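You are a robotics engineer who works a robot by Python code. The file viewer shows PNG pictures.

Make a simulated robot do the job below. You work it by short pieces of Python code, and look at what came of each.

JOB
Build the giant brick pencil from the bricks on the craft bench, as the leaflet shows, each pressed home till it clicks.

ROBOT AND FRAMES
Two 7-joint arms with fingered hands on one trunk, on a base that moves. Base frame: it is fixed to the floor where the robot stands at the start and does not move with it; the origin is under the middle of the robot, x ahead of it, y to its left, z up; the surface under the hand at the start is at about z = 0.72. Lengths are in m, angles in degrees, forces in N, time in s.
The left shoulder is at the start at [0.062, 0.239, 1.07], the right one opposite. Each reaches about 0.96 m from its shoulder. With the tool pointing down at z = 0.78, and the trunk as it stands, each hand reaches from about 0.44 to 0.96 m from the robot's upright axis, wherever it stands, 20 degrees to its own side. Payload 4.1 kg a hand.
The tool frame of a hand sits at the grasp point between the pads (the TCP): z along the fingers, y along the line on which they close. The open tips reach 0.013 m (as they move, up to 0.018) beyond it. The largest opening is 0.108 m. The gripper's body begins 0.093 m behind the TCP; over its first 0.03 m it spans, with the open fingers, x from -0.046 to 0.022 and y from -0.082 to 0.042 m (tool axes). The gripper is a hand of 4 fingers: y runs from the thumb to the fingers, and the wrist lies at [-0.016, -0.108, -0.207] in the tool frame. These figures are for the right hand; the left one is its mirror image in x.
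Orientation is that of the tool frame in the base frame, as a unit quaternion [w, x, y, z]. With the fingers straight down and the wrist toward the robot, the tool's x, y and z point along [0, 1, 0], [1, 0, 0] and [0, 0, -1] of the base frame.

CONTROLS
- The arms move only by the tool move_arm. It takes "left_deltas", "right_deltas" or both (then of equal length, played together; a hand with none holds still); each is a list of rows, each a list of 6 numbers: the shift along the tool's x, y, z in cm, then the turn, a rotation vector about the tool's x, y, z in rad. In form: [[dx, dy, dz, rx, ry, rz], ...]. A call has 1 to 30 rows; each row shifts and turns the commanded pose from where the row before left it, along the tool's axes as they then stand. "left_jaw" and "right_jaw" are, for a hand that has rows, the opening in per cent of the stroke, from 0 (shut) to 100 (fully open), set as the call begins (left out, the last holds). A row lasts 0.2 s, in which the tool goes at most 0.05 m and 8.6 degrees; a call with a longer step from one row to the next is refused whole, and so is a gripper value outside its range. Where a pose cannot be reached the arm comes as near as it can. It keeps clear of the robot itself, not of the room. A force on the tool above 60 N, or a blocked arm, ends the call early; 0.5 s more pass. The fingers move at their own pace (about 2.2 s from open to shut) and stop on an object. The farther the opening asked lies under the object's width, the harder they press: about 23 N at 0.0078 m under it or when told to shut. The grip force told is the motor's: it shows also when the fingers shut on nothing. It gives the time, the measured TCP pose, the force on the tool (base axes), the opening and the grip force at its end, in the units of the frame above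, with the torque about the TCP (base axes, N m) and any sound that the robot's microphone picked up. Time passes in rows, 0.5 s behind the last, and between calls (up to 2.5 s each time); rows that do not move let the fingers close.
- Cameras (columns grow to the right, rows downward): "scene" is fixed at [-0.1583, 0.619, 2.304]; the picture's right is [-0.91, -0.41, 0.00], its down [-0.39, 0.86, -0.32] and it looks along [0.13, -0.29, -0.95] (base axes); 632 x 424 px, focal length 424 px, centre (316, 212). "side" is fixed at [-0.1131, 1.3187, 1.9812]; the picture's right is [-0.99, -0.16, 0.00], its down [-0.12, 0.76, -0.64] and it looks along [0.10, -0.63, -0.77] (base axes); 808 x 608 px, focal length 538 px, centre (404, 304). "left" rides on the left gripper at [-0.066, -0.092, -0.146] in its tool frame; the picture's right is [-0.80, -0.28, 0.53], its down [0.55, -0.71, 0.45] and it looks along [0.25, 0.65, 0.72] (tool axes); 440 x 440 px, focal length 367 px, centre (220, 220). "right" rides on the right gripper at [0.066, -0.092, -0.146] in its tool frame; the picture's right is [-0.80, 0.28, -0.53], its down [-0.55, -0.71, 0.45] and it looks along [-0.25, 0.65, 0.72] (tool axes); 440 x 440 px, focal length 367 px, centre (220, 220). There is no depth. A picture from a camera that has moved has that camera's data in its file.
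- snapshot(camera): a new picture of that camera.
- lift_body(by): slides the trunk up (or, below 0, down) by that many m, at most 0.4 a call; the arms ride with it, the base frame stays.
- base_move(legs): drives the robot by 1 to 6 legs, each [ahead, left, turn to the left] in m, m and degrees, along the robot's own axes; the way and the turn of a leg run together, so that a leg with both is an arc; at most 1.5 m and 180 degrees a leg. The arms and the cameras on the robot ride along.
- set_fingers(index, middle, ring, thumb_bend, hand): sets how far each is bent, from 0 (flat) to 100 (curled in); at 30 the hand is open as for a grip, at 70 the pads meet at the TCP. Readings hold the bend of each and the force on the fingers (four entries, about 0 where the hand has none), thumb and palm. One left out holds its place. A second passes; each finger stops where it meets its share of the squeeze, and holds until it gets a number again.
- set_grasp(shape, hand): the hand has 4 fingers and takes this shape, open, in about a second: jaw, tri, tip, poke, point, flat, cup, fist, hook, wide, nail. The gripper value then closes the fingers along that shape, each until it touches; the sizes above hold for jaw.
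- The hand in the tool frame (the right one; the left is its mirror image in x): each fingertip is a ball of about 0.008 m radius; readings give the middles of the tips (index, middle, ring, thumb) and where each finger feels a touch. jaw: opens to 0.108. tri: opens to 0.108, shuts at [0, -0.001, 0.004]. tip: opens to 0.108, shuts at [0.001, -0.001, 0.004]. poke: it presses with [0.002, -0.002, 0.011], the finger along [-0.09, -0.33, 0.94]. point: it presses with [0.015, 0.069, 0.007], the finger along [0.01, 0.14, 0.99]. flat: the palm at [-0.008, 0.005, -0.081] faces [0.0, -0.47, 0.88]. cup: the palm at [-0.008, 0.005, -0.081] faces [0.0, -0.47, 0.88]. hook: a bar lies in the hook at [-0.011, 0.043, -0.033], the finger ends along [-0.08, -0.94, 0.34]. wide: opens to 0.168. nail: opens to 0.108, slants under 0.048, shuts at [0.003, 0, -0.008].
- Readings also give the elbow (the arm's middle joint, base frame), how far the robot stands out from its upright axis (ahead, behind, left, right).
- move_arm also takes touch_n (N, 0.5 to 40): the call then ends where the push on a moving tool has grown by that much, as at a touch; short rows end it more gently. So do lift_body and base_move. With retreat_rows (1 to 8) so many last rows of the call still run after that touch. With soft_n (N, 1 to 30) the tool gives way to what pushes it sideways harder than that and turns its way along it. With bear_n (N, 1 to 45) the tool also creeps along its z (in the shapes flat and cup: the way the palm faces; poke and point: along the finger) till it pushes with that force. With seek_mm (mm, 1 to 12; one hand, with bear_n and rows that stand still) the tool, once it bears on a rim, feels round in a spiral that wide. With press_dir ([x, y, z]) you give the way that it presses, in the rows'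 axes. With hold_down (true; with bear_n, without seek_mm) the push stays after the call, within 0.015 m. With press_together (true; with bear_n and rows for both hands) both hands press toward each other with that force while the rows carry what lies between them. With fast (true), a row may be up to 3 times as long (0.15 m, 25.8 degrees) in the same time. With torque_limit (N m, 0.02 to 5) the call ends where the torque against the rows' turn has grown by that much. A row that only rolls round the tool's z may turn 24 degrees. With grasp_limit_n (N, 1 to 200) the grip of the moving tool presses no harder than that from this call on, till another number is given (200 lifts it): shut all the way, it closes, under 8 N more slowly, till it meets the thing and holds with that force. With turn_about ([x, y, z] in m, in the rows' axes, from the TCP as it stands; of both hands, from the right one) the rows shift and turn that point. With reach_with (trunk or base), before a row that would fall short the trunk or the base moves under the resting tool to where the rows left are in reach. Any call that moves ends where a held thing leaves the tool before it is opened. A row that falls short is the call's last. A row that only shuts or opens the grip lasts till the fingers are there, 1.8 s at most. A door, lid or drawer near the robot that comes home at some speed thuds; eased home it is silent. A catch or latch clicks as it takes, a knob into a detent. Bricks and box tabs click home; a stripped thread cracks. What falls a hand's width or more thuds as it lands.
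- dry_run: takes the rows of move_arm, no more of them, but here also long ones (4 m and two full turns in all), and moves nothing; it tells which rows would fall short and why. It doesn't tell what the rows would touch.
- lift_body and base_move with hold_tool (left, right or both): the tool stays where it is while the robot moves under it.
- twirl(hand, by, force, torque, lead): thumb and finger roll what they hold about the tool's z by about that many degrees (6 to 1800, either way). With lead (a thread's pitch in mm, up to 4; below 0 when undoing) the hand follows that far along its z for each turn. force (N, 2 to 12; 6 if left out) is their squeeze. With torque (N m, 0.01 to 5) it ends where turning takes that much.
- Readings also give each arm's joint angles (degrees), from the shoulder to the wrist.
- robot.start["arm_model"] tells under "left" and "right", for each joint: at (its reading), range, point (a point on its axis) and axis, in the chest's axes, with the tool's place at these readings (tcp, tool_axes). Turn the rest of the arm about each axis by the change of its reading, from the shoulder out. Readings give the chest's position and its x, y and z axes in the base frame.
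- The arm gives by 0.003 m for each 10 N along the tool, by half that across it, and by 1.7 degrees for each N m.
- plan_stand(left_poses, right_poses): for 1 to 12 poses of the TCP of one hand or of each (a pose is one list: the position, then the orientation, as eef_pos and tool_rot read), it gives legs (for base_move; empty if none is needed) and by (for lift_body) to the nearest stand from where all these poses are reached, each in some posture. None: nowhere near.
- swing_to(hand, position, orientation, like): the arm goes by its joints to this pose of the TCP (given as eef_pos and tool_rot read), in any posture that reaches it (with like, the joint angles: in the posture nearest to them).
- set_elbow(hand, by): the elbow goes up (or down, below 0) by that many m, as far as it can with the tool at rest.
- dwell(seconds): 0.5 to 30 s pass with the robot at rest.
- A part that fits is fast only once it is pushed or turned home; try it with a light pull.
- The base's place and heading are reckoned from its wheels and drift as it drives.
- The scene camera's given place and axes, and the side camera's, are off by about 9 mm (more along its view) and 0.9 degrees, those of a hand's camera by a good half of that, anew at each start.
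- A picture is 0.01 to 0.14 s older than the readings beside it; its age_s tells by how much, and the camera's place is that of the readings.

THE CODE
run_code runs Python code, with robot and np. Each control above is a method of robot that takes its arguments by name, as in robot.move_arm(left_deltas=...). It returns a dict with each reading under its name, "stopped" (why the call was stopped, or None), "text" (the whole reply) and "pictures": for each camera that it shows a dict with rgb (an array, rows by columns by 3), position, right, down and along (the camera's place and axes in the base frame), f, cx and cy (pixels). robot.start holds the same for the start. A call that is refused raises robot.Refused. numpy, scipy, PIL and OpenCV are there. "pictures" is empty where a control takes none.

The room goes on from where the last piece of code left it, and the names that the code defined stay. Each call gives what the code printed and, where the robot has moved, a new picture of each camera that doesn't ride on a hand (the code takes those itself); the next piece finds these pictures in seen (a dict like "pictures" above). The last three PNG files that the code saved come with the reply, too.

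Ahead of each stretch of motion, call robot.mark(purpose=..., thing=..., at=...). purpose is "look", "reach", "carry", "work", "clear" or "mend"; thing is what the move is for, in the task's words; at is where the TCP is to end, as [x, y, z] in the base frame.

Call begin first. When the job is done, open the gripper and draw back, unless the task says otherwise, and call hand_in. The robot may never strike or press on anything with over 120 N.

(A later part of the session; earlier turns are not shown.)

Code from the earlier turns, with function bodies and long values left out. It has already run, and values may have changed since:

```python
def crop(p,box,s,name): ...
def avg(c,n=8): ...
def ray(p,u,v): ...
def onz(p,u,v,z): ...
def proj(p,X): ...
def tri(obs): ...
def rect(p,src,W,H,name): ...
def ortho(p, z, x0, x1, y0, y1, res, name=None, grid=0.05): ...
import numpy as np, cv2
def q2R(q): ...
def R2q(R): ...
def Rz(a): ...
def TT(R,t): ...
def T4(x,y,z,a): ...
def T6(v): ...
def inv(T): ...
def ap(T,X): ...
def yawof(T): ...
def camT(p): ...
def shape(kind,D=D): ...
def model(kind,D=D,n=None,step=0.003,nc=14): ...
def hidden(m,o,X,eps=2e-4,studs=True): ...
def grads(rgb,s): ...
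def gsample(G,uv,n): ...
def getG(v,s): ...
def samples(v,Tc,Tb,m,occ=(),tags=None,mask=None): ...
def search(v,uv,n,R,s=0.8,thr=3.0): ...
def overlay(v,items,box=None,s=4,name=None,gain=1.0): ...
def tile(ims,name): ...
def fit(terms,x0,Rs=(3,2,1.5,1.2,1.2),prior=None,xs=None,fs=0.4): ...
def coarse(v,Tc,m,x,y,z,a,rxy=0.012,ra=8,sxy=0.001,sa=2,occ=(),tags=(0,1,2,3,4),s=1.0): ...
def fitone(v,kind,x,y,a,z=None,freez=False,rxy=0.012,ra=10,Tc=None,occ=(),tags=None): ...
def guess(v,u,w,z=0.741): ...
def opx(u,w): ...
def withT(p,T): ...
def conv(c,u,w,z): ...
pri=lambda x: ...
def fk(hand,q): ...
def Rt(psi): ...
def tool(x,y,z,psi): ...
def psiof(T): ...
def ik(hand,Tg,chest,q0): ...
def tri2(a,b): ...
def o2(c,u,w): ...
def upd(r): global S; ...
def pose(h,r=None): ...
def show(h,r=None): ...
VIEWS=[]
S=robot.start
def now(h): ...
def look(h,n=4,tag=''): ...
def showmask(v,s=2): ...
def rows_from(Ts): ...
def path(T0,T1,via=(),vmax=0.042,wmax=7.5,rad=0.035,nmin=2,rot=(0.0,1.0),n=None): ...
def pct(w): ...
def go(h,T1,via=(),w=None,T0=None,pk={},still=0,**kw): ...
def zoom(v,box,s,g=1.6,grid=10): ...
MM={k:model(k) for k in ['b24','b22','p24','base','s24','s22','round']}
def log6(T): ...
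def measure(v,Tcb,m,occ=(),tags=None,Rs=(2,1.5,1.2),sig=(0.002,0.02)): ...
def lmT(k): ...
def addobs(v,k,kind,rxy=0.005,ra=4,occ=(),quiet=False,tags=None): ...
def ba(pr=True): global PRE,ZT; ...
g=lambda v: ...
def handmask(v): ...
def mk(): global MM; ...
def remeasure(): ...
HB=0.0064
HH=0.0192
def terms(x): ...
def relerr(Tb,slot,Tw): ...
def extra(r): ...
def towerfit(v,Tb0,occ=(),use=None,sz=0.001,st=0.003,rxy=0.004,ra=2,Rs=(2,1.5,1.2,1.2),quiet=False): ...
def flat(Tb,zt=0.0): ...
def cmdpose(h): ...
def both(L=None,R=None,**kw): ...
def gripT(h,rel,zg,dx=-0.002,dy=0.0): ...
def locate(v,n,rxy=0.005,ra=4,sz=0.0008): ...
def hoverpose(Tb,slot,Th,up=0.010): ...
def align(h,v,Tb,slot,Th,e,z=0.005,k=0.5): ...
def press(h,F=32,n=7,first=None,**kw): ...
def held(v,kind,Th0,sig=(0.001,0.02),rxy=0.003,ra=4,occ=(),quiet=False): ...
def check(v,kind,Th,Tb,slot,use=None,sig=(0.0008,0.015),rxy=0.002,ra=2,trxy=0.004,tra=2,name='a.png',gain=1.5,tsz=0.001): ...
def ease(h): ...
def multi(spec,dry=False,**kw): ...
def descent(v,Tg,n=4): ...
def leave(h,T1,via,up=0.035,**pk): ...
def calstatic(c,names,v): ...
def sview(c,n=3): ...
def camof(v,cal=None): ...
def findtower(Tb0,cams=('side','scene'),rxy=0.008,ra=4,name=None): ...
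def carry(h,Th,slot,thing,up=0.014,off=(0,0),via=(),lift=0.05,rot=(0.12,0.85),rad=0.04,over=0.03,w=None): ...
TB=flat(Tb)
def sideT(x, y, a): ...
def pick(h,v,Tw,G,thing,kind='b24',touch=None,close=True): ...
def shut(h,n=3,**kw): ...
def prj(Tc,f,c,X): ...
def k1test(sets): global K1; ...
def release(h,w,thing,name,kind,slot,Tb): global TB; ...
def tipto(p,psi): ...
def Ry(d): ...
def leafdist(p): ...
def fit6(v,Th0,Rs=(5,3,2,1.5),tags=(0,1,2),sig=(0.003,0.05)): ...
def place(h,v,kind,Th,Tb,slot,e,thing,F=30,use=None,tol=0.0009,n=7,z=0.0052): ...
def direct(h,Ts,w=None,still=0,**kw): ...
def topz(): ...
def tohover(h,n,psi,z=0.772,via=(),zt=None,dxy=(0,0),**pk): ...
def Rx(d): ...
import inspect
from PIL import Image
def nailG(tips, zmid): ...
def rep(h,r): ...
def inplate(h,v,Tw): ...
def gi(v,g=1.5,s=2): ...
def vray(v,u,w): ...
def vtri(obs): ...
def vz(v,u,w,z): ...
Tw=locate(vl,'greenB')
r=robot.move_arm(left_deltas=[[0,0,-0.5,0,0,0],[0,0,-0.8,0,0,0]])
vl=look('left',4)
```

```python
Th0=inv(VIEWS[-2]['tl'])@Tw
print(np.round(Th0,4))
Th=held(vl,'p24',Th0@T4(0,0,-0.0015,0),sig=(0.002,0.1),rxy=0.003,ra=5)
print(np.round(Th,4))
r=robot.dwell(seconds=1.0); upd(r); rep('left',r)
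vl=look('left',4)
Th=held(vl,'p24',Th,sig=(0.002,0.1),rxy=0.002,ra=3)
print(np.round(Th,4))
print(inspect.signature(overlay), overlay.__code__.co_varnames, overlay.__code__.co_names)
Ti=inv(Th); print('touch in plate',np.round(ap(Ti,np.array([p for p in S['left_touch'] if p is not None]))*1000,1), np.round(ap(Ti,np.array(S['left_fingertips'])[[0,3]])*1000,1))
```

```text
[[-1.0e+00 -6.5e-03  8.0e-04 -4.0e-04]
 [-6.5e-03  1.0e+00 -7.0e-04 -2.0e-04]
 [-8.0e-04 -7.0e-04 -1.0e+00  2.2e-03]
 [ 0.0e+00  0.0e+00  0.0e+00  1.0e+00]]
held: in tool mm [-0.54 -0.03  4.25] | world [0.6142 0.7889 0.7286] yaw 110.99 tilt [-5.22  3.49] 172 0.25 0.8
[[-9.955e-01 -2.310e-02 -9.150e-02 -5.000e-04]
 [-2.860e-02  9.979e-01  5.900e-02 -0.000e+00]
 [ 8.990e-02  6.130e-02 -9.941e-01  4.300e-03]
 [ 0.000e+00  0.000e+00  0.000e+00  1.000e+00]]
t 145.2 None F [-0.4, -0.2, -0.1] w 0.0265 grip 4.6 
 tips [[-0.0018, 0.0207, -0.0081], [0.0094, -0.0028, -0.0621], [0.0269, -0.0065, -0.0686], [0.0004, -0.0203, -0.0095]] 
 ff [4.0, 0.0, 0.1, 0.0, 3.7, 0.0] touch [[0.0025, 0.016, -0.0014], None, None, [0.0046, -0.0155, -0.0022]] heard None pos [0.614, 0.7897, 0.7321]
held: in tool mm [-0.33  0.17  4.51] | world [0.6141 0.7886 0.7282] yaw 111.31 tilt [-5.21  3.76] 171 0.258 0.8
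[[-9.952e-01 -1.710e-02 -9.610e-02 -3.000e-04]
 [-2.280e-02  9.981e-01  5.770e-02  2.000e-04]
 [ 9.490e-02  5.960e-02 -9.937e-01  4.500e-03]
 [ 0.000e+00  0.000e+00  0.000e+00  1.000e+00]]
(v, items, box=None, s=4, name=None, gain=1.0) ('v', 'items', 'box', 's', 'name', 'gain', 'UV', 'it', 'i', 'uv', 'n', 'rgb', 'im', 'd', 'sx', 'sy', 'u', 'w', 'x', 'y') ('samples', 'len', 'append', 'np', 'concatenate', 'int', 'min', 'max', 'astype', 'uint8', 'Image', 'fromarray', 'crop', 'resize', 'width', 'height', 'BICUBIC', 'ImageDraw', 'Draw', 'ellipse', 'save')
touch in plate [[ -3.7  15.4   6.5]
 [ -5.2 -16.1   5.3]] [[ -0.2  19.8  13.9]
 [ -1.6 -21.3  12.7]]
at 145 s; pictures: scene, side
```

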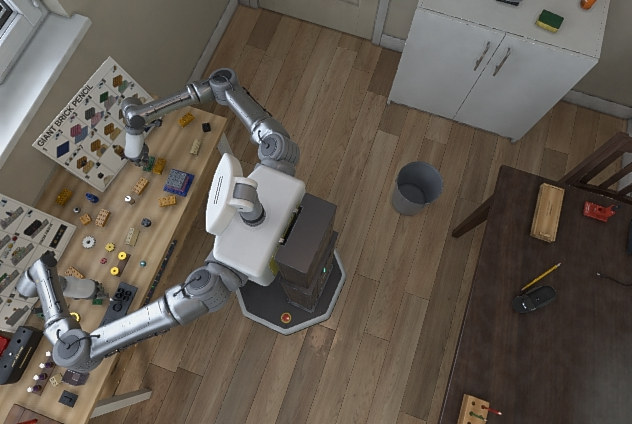

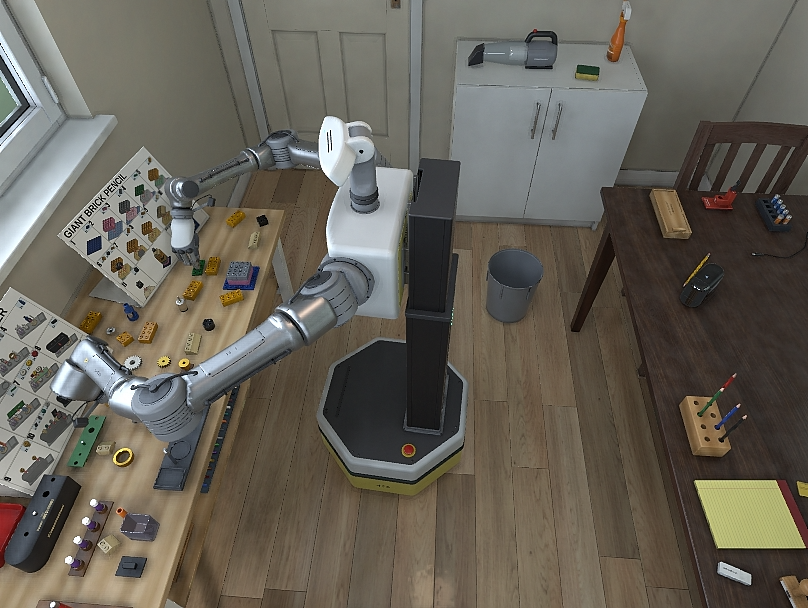

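```python
r=robot.dwell(seconds=4.0); upd(r); rep('left',r)
vl=look('left',4)
Th=held(vl,'p24',Th,sig=(0.002,0.1),rxy=0.002,ra=3)
print(np.round(Th,4))
Ti=inv(Th); print('touch in plate',np.round(ap(Ti,np.array([p for p in S['left_touch'] if p is not None]))*1000,1))
im=Image.new('RGB',(1600,800))
for k,v in enumerate([VIEWS[-3],VIEWS[-1]]):
    im.paste(Image.fromarray(np.clip(np.array(v['rgb']).astype(float)*1.8,0,255).astype(np.uint8)[215:335,165:285]).resize((800,800),Image.LANCZOS),(800*k,0))
im.save('l.png')
```

```text
t 149.2 None F [-0.1, -0.5, 0.5] w 0.0265 grip 5.4 
 tips [[-0.0018, 0.0207, -0.0081], [0.0094, -0.0028, -0.0621], [0.0269, -0.0065, -0.0686], [0.0007, -0.0217, -0.0092]] 
 ff [4.1, 0.1, 0.1, 0.0, 3.9, 0.0] touch [[0.0026, 0.0164, -0.001], None, None, [0.0048, -0.0147, -0.0019]] heard None pos [0.614, 0.7897, 0.7321]
held: in tool mm [-0.16 -0.07  4.33] | world [0.6144 0.7886 0.7283] yaw 112.21 tilt [-5.32  4.49] 177 0.296 0.77
[[-9.941e-01 -1.300e-03 -1.086e-01 -2.000e-04]
 [-7.200e-03  9.985e-01  5.450e-02 -1.000e-04]
 [ 1.084e-01  5.500e-02 -9.926e-01  4.300e-03]
 [ 0.000e+00  0.000e+00  0.000e+00  1.000e+00]]
touch in plate [[ -3.4  16.2   5.9]
 [ -5.5 -15.    4.8]]
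at 149 s; pictures: scene, side, l.png
```

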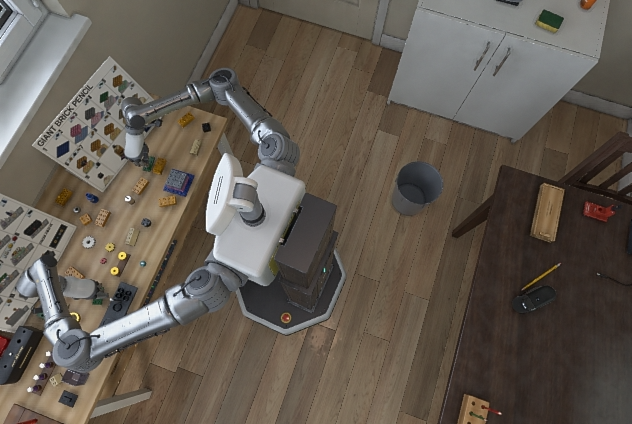

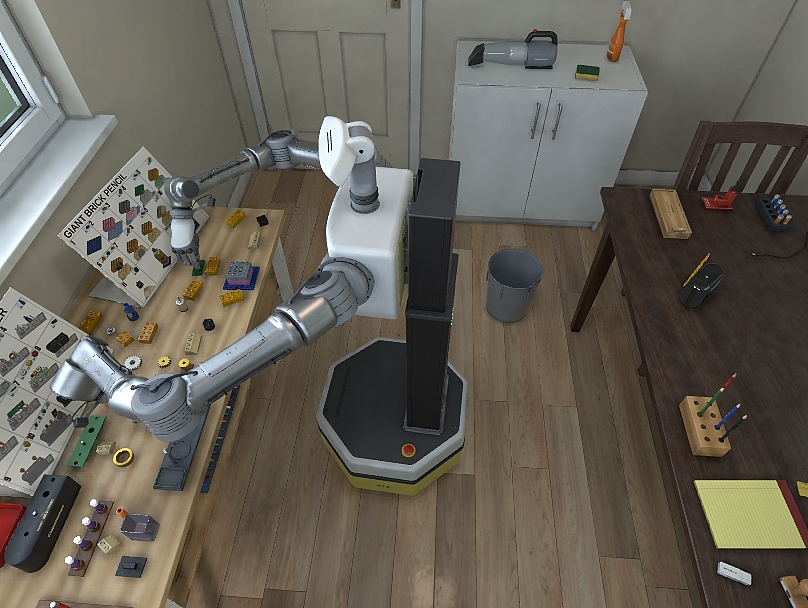

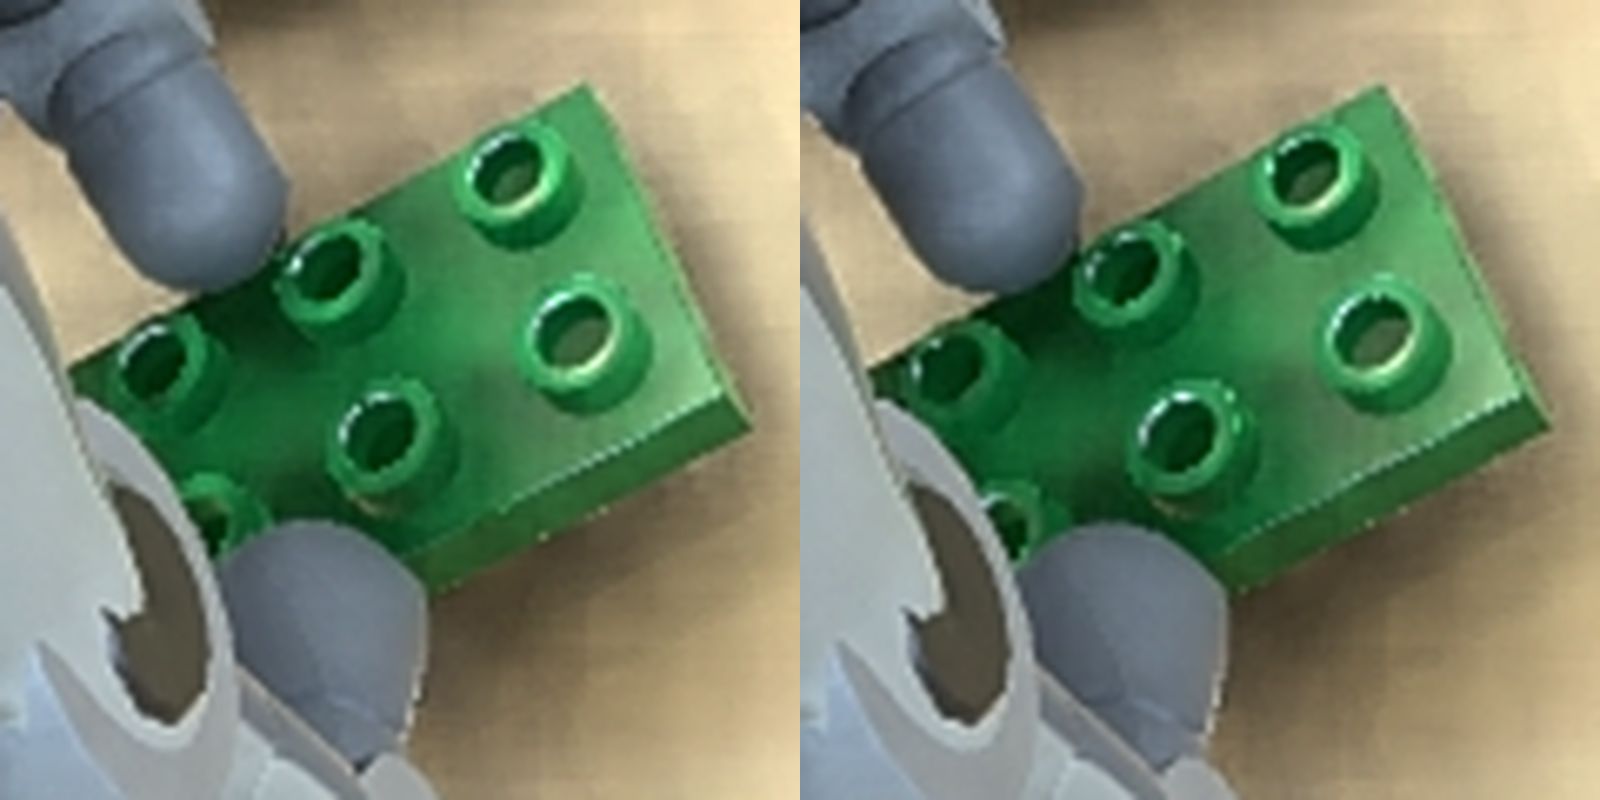

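```python
ThL=Th.copy()
robot.mark(purpose='reach',thing='yellow 2x4 brick',at=[0.6754,0.2458,0.737])
Ts=tohover('right','Y2b',98.9,z=0.772)
print(type(Ts), len(Ts), [np.round(T[:3,3],3).tolist() for T in Ts])
```

```text
<class 'list'> 6 [[0.72, 0.261, 0.746], [0.72, 0.261, 0.757], [0.72, 0.261, 0.782], [0.704, 0.256, 0.792], [0.684, 0.249, 0.778], [0.675, 0.246, 0.772]]
at 149 s; pictures: none, as the robot has not moved
```

```python
Ts=path(now('right'),tool(0.6754,0.2458,0.769,98.9),via=[(0.718,0.26,0.775)],rad=0.02,n=4)
print([np.round(T[:3,3],3).tolist() for T in Ts])
r=multi({'right':(Ts+[Ts[-1]]*1,0.076)})
vr=look('right',4,'hover Y2b')
print(S['right_gripper_width'],S['left_finger forces'])
Tw=locate(vr,'Y2b')
overlay(vr,[(MM['b24'],inv(camof(vr))@Tw)],s=4,name='a.png',gain=1.4) if False else None
gi(vr).save('r.png')
```

```text
[[0.72, 0.261, 0.746], [0.719, 0.261, 0.756], [0.707, 0.256, 0.772], [0.684, 0.249, 0.77], [0.675, 0.246, 0.769]]
right rows 5 t 150.7 pos [0.6748 0.2468 0.7695] err mm [-0.6  1.   0.5] psi 99.24 tilt [-0.1  0.3] F [0.6, 0.1, 0.4] w 0.0757 q [ 60.  52. -57. 103. 102. -66. -45.]
stop None heard None
0.0757 [4.2, 0.0, 0.0, 0.1, 3.8, 0.0]
held: in tool mm [ 0.88  3.9  49.86] | world [0.6732 0.2507 0.7197] yaw 99.55 tilt [-0.03 -0.02] 325 0.231 0.89
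at 151 s; pictures: scene, side, r.png
```

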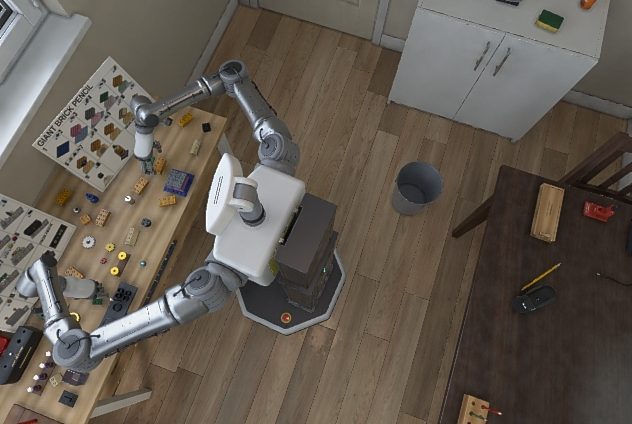

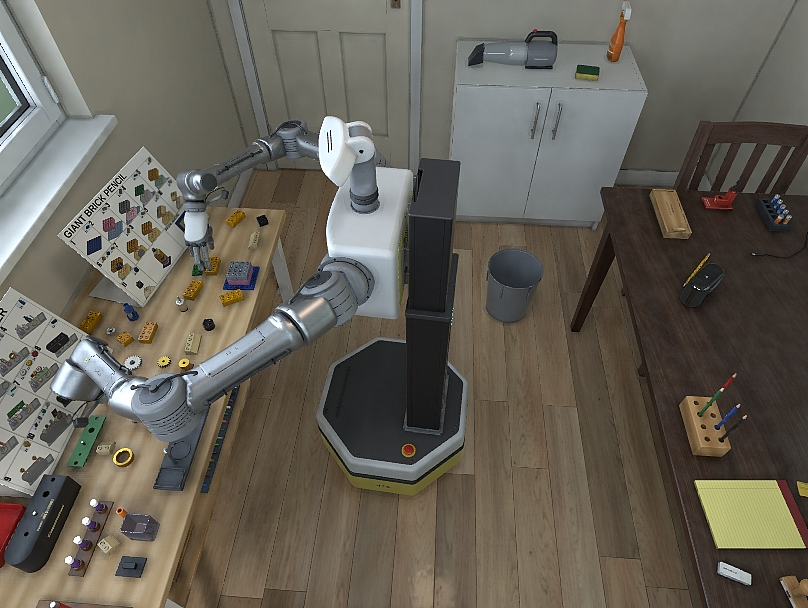

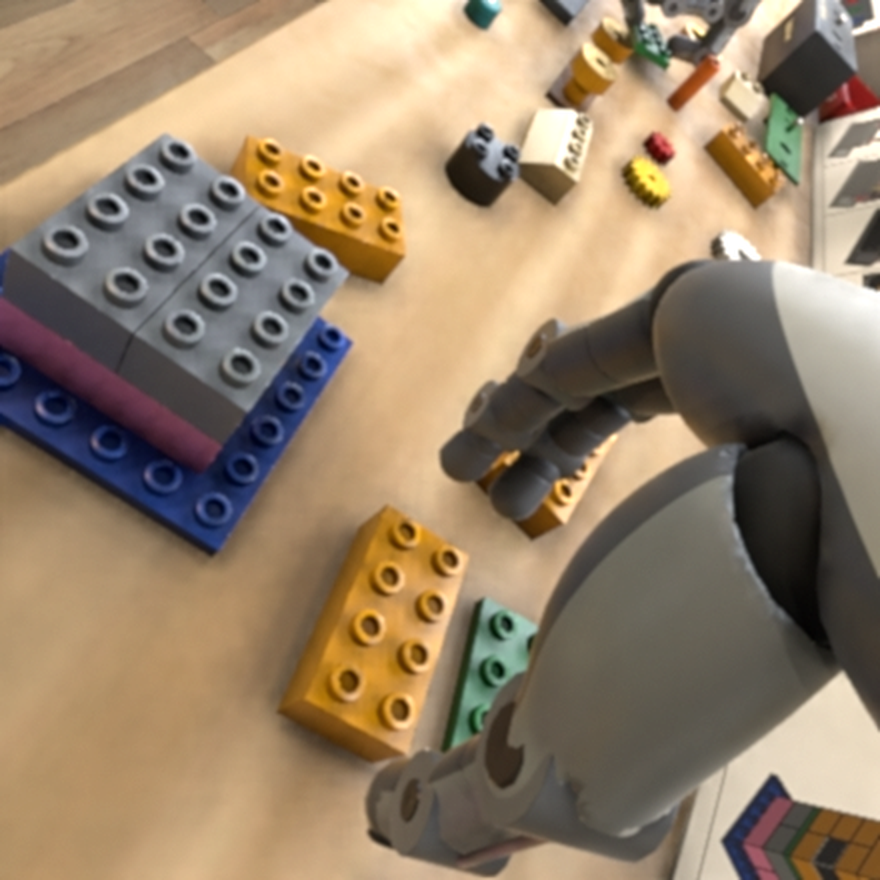

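```python
out=towerfit(vr,TB)
print(type(out), len(out) if isinstance(out,tuple) else '')
Tb_r=out[0] if isinstance(out,tuple) else out
print(np.round(Tb_r[:3,3],4),yawof(Tb_r), np.round(TB[:3,3],4),yawof(TB))
T3w=locate(vr,'Y3')
G=gripT('right',0,0.017,dx=-0.0018)
vr,ThR=pick('right',vr,Tw,G,'yellow 2x4 brick')
print(np.round(ThR,4))
gi(vr).save('r.png')
```

```text
tower top [0.5702 0.2798 0.7656] dz mm 0.74 yaw 7.26 tilt [-0.15 -0.11] 1007 0.278 0.82
<class 'tuple'> 2
[0.5704 0.2799 0.7208] 7.2562134359677 [0.5702 0.2814 0.7201] 7.255371595671802
held: in tool mm [-40.26 106.07  50.87] | world [0.6974 0.3582 0.7192] yaw 83.72 tilt [ 0. -0.] 19 0.344 1.0
right rows 4 t 151.9 pos [0.6712 0.2489 0.7359] psi 99.2 F [0.1, 0.3, -0.7] w 0.0757 stop None heard None
shut: t 153.8 w 0.054 forces [11.8, 11.4, 0.1, 0.1, 23.5, 0.0] F [0.2, 0.0, 0.3] touch [[0.0101, 0.031, 0.004], [-0.0095, 0.0301, 0.0039], None, [-0.0044, -0.0327, 0.0035]] None
[[0.0099, 0.0349, 0.0042], [-0.0086, 0.0361, 0.0043], [-0.0267, -0.0072, -0.0688], [-0.0034, -0.038, 0.003]]
held: in tool mm [-1.99 -0.93 17.04] | world [0.6734 0.2482 0.7188] yaw 101.0 tilt [-0.93 -0.51] 250 0.27 0.88
[[ 3.140e-02  9.993e-01  1.780e-02 -2.000e-03]
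 [ 9.995e-01 -3.120e-02 -9.700e-03 -9.000e-04]
 [-9.200e-03  1.810e-02 -9.998e-01  1.700e-02]
 [ 0.000e+00  0.000e+00  0.000e+00  1.000e+00]]
at 154 s; pictures: scene, side, r.png
```

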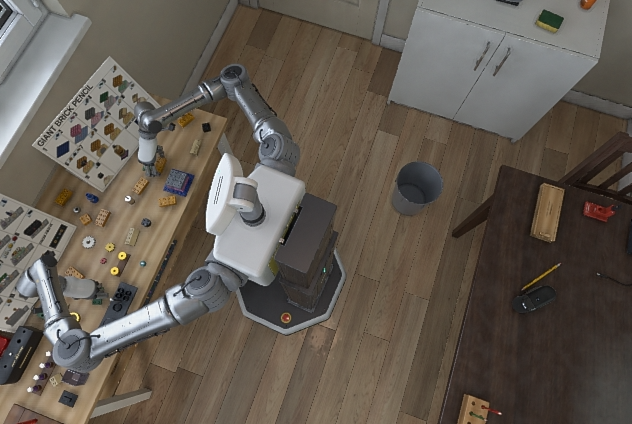

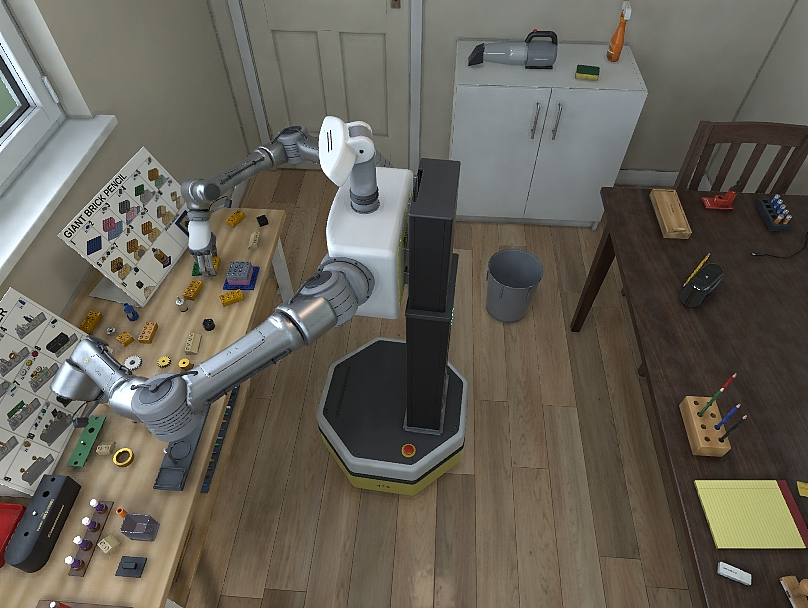

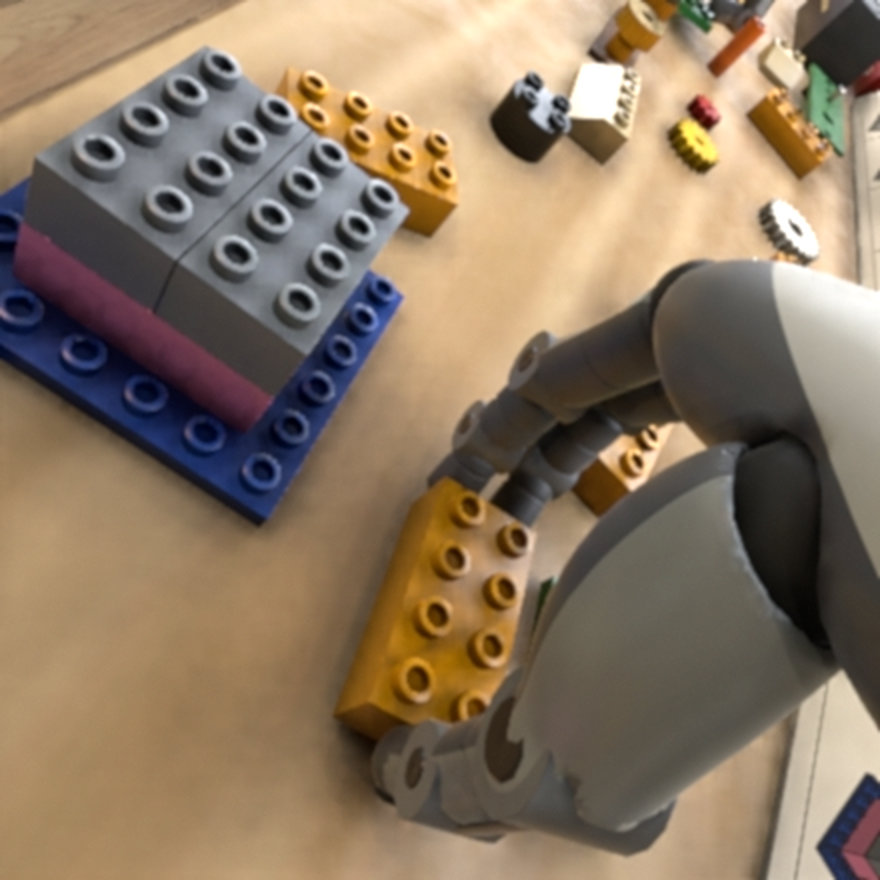

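```python
TB=flat(Tb_r,0) if False else TB
TB=TB.copy(); TB[:2,3]=Tb_r[:2,3]
slot=T4(0,-0.016,HB+2*HH,180)
Tg=TB@slot@T4(0,0,0.013,0)@inv(ThL)
print(np.round(Tg,4),psiof(Tg))
T0=now('left')
Ls=path(T0,Tg,via=[(0.614,0.789,0.79),(0.612,0.70,0.795),(Tg[0,3]+0.002,Tg[1,3]+0.03,0.797)],rad=0.04,rot=(0.12,0.85),vmax=0.036,wmax=6)
Rs=path(now('right'),tool(0.66,0.04,0.782,97.3),via=[(0.671,0.247,0.778)],rad=0.03)
print(len(Ls),len(Rs)); print([np.round(T[:3,3],3).tolist()+[round(psiof(T))] for T in Ls]); print([np.round(T[:3,3],3).tolist() for T in Rs])
multi({'left':(Ls,None),'right':(Rs,None)},dry=True)
```

```text
[[ 0.986   0.1333 -0.1006  0.573 ]
 [ 0.1268 -0.9896 -0.0682  0.2642]
 [-0.1086  0.0545 -0.9926  0.7822]
 [ 0.      0.      0.      1.    ]] -82.33009393397504
20 9
[[0.614, 0.788, 0.733, -157], [0.614, 0.788, 0.745, -157], [0.614, 0.784, 0.774, -157], [0.613, 0.756, 0.792, -156], [0.612, 0.724, 0.794, -150], [0.611, 0.692, 0.795, -145], [0.608, 0.66, 0.795, -139], [0.605, 0.628, 0.795, -133], [0.602, 0.596, 0.796, -127], [0.6, 0.563, 0.796, -121], [0.597, 0.531, 0.796, -116], [0.594, 0.499, 0.796, -110], [0.591, 0.467, 0.796, -104], [0.588, 0.435, 0.796, -98], [0.585, 0.403, 0.796, -92], [0.582, 0.371, 0.797, -87], [0.579, 0.338, 0.797, -82], [0.576, 0.304, 0.795, -82], [0.574, 0.275, 0.787, -82], [0.573, 0.264, 0.782, -82]]
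[[0.671, 0.249, 0.736], [0.671, 0.248, 0.749], [0.67, 0.233, 0.775], [0.668, 0.197, 0.779], [0.666, 0.159, 0.78], [0.664, 0.122, 0.78], [0.662, 0.085, 0.781], [0.661, 0.053, 0.782], [0.66, 0.04, 0.782]]
every row is in reach
left fingertips at the last pose, as now bent (base frame): [[0.571, 0.245, 0.79], [0.585, 0.273, 0.842], [0.603, 0.278, 0.847], [0.568, 0.286, 0.789]]
right fingertips at the last pose, as now bent (base frame): [[0.645, 0.074, 0.778], [0.664, 0.078, 0.778], [0.687, 0.037, 0.852], [0.668, 0.004, 0.78]]
at 154 s; pictures: scene, side
```

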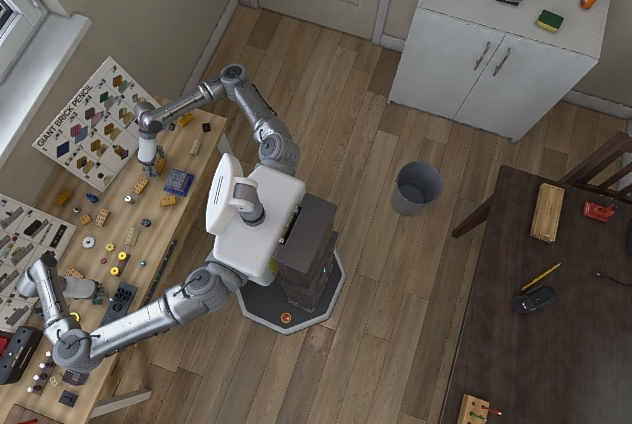

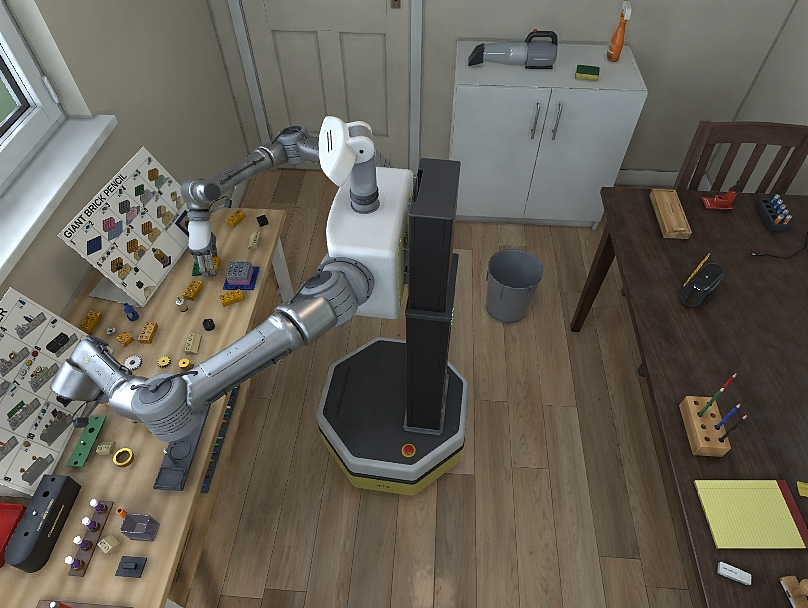

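```python
robot.mark(purpose='carry',thing='green 2x4 plate',at=[float(x) for x in Tg[:3,3]])
r=multi({'left':(Ls,None),'right':(Rs,None)})
rep('left',S); print(S['right_finger forces'])
vl=look('left',4,'hover place greenB')
gi(vl).save('l.png')
ThL,Tb,e=check(vl,'p24',ThL,TB,slot,sig=(0.0015,0.06),rxy=0.002,ra=3)
print(e)
```

```text
left rows 19 t 157.6 pos [0.5784 0.3518 0.8003] err mm [ 5.4 87.6 18.1] psi -84.54 tilt [-6.1  -3.15] F [-0.4, 0.1, 0.4] w 0.0118 q [ 88.  50. -95. 122.  89. -29.   5.]
right rows 19 t 157.6 pos [0.6599 0.0373 0.7834] err mm [-0.1 -2.7  1.4] psi 97.24 tilt [-0.03 -0.06] F [0.0, 0.1, -1.1] w 0.0532 q [ 51.  71. -49.  98. 116. -74. -66.]
stop stopped in row 17 (left hand): the held thing left the tool; the commanded pose is now the measured one heard None
t 157.6 stopped in row 17 (left hand): the held thing left the tool; the commanded pose is now the measured one F [-0.4, 0.1, 0.4] w 0.0118 grip 5.5 
 tips [[-0.0032, 0.0112, -0.009], [0.0094, -0.0028, -0.0621], [0.0279, -0.0051, -0.068], [-0.003, -0.0112, -0.0098]] 
 ff [0.0, 0.0, 0.0, 0.1, 0.1, 0.0] touch None heard None pos [0.5762, 0.3532, 0.7995]
[11.6, 11.1, 0.1, 0.0, 22.7, 0.0]
held: in tool mm [ 2.   -1.52  3.8 ] | world [0.5803 0.3533 0.7964] yaw -175.02 tilt [-0.31  1.06] 39 0.319 0.85
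tower top [0.5699 0.281  0.7644] dz mm -0.47 yaw 7.54 tilt [-0.06 -0.01] 755 0.239 0.9
brick vs its place: mm [-19.78 -86.31  31.92] deg [ 1.09  0.13 -2.56]
[-0.01977796 -0.08631215  0.03191721  0.01906643  0.00231359 -0.04466718]
at 158 s; pictures: scene, side, l.png, a.png
```

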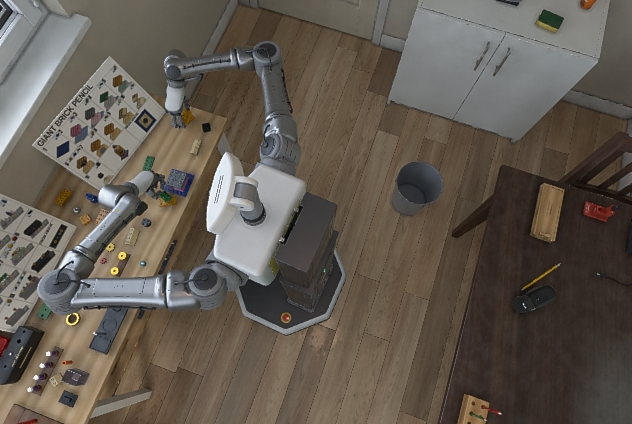

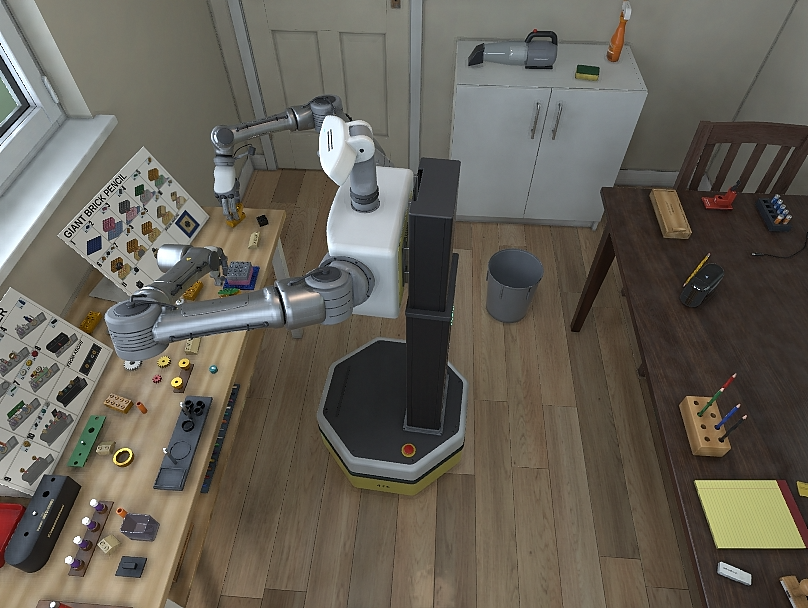

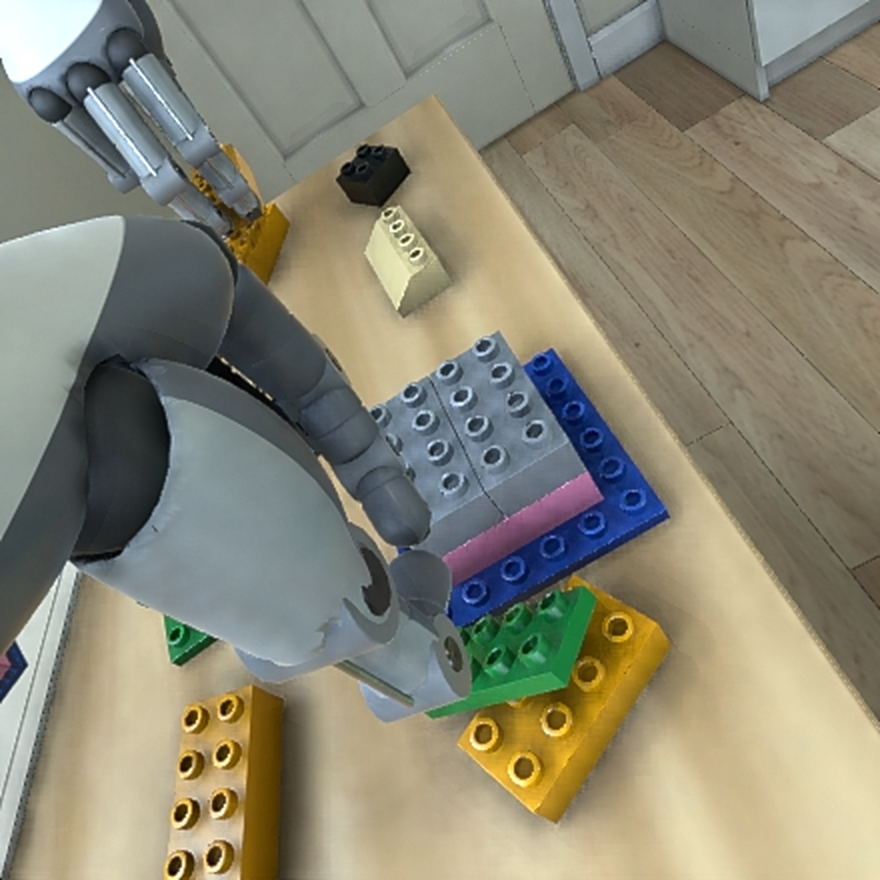

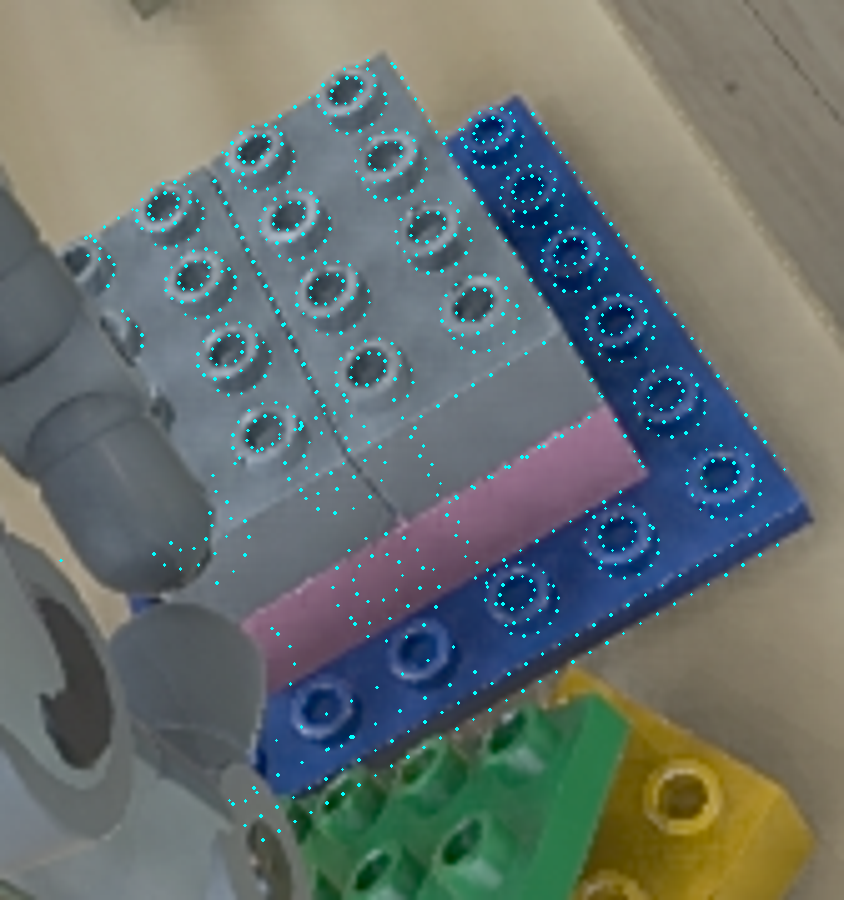

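```python
ThL_old=ThL
vl=look('left',6,'fallen greenB')
vr=look('right',6,'fallen greenB')
im=Image.new('RGB',(1800,900))
im.paste(Image.fromarray(np.clip(np.array(vl['rgb']).astype(float)*1.6,0,255).astype(np.uint8)[250:430,180:360]).resize((900,900),Image.LANCZOS),(0,0))
im.paste(gi(vr,1.2).resize((900,900)),(900,0)); im.save('l.png')
sc=sview('scene'); 
print(type(sc), sc.keys() if isinstance(sc,dict) else '')
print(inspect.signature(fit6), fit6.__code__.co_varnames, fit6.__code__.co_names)
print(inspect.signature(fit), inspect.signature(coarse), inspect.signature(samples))
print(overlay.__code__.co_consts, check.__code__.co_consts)
```

```text
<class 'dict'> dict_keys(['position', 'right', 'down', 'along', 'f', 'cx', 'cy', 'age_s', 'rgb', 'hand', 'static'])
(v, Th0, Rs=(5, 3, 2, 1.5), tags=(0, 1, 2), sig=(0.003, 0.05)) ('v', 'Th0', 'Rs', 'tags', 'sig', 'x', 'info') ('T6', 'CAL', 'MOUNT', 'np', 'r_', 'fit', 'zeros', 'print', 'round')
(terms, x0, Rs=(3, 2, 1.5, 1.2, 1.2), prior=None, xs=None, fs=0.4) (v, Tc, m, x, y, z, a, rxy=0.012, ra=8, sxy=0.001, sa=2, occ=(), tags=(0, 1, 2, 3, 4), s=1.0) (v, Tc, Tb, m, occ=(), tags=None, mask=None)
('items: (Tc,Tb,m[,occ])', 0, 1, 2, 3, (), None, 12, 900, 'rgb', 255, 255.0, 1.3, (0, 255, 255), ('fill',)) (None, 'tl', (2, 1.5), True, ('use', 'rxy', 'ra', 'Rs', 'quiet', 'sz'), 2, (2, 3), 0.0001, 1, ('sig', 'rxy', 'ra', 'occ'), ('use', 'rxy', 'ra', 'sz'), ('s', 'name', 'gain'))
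at 158 s; pictures: l.png
```

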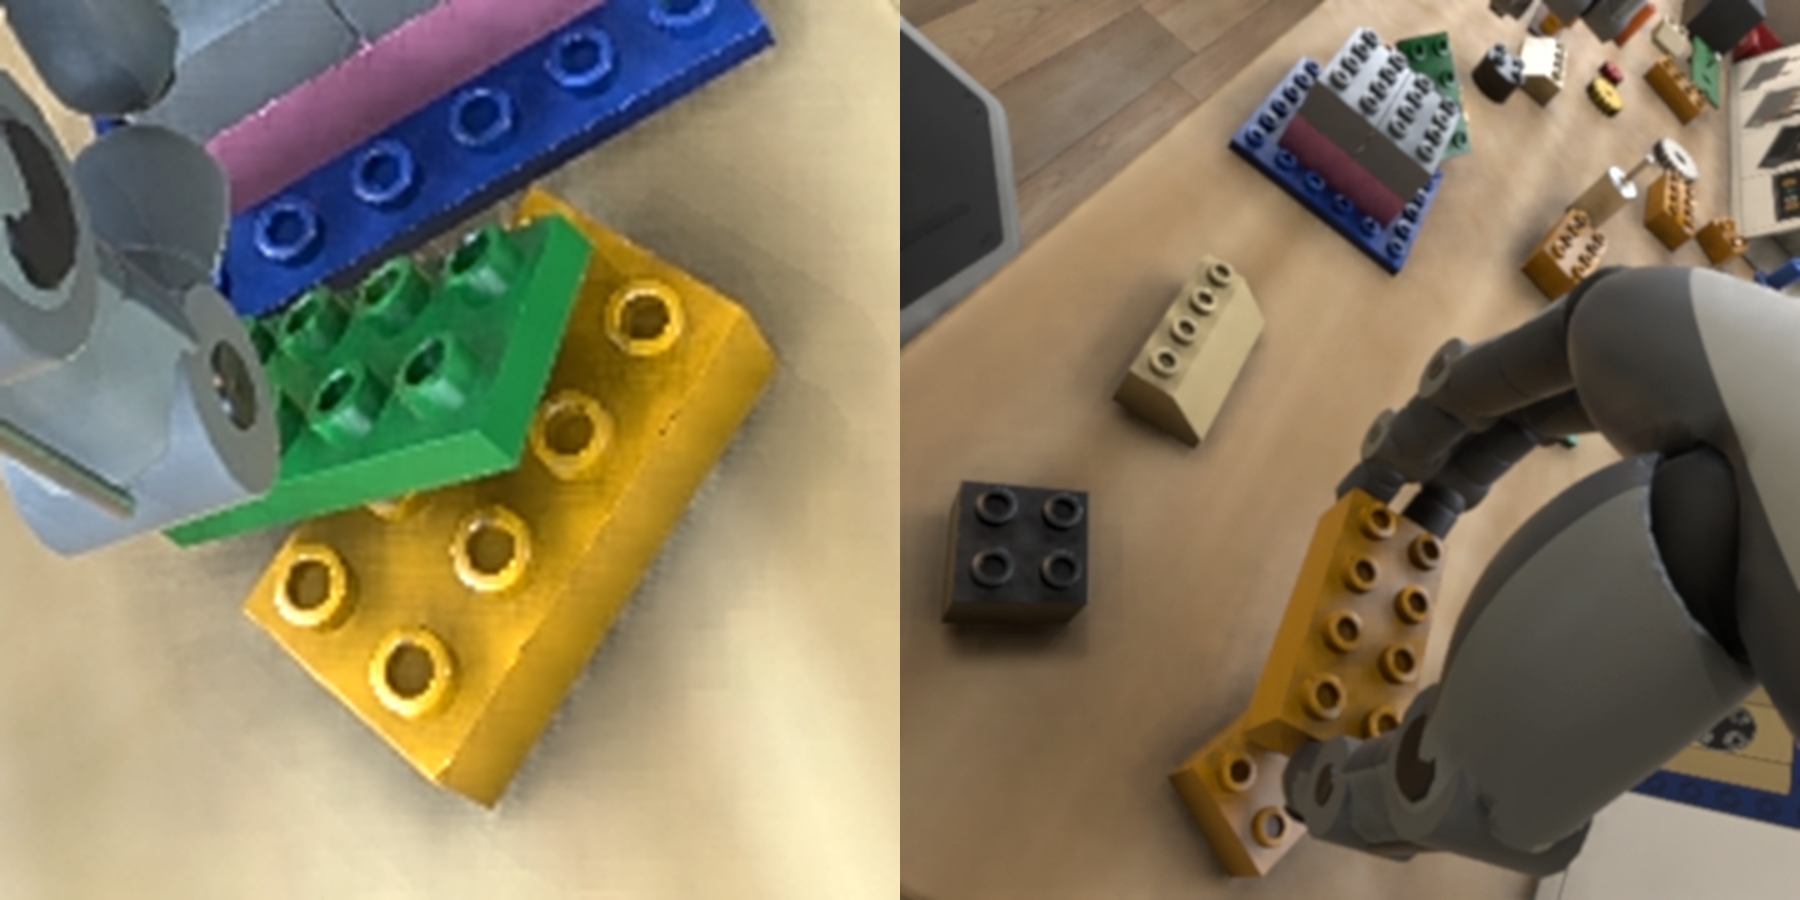

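```python
import cv2
P3=np.array([(-32,-16,6.4),(-32,16,6.4),(-32,-16,0),(-32,16,0),(32,16,0),(-24,-8,10.8),(-8,-8,10.8),(8,-8,10.8),(-24,8,10.8),(-8,8,10.8)])/1000
p2=np.array([(557,214),(478,430),(594,238),(517,466),(183,546),(470,250),(380,282),(305,313),(425,365),(335,393)])/5+np.array([180,250])
Kc=np.array([[vl['f'],0,vl['cx']],[0,vl['f'],vl['cy']],[0,0,1.]])
ok_,rv,tv=cv2.solvePnP(P3,p2,Kc,None,flags=cv2.SOLVEPNP_SQPNP)
Tcb=np.eye(4);Tcb[:3,:3]=cv2.Rodrigues(rv)[0];Tcb[:3,3]=tv.ravel()
Tf=camof(vl)@Tcb
print(np.round(Tf,4))
Thf=inv(vl['tl'])@Tf
res=fit6(vl,Thf) if False else None
Thf=held(vl,'p24',Thf,sig=(0.003,0.1),rxy=0.001,ra=1)
Tf=vl['tl']@Thf; print(np.round(Tf,4))
cs=np.array([(sx*0.032,sy*0.016,z) for sx in(-1,1) for sy in(-1,1) for z in (0,0.0064)])
print(np.round(ap(Tf,cs),4))
T4b=locate(vl,'Y4b',rxy=0.008,ra=8)
overlay(vl,[(camof(vl),Tf,MM['p24']),(camof(vl),T4b,MM['b24'])],box=(180,250,360,430),s=5,name='a.png',gain=1.5)
overlay(vr,[(camof(vr),Tf,MM['p24']),(camof(vr),TB,MM['base'])],box=(150,0,320,140),s=6,name='b.png',gain=1.5)
```

```text
[[ 0.8318  0.4703  0.2947  0.5802]
 [-0.2903  0.8213 -0.4912  0.356 ]
 [-0.4731  0.323   0.8197  0.7362]
 [ 0.      0.      0.      1.    ]]
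held: in tool mm [ 9.26 -7.   63.51] | world [0.5806 0.3562 0.736 ] yaw -18.7 tilt [ 16.18 -28.95] 206 0.334 0.83
[[ 0.8381  0.4668  0.2824  0.5806]
 [-0.2837  0.815  -0.5053  0.3562]
 [-0.466   0.3433  0.8155  0.736 ]
 [ 0.      0.      0.      1.    ]]
[[0.5463 0.3522 0.7455]
 [0.5481 0.349  0.7507]
 [0.5613 0.3783 0.7564]
 [0.5631 0.3751 0.7617]
 [0.6    0.3341 0.7156]
 [0.6018 0.3308 0.7208]
 [0.6149 0.3601 0.7266]
 [0.6167 0.3569 0.7318]]
held: in tool mm [  0.44 -21.64  81.32] | world [0.5686 0.369  0.7187] yaw 35.91 tilt [-0.02  0.05] 257 0.346 0.76
at 158 s; pictures: a.png, b.png
```

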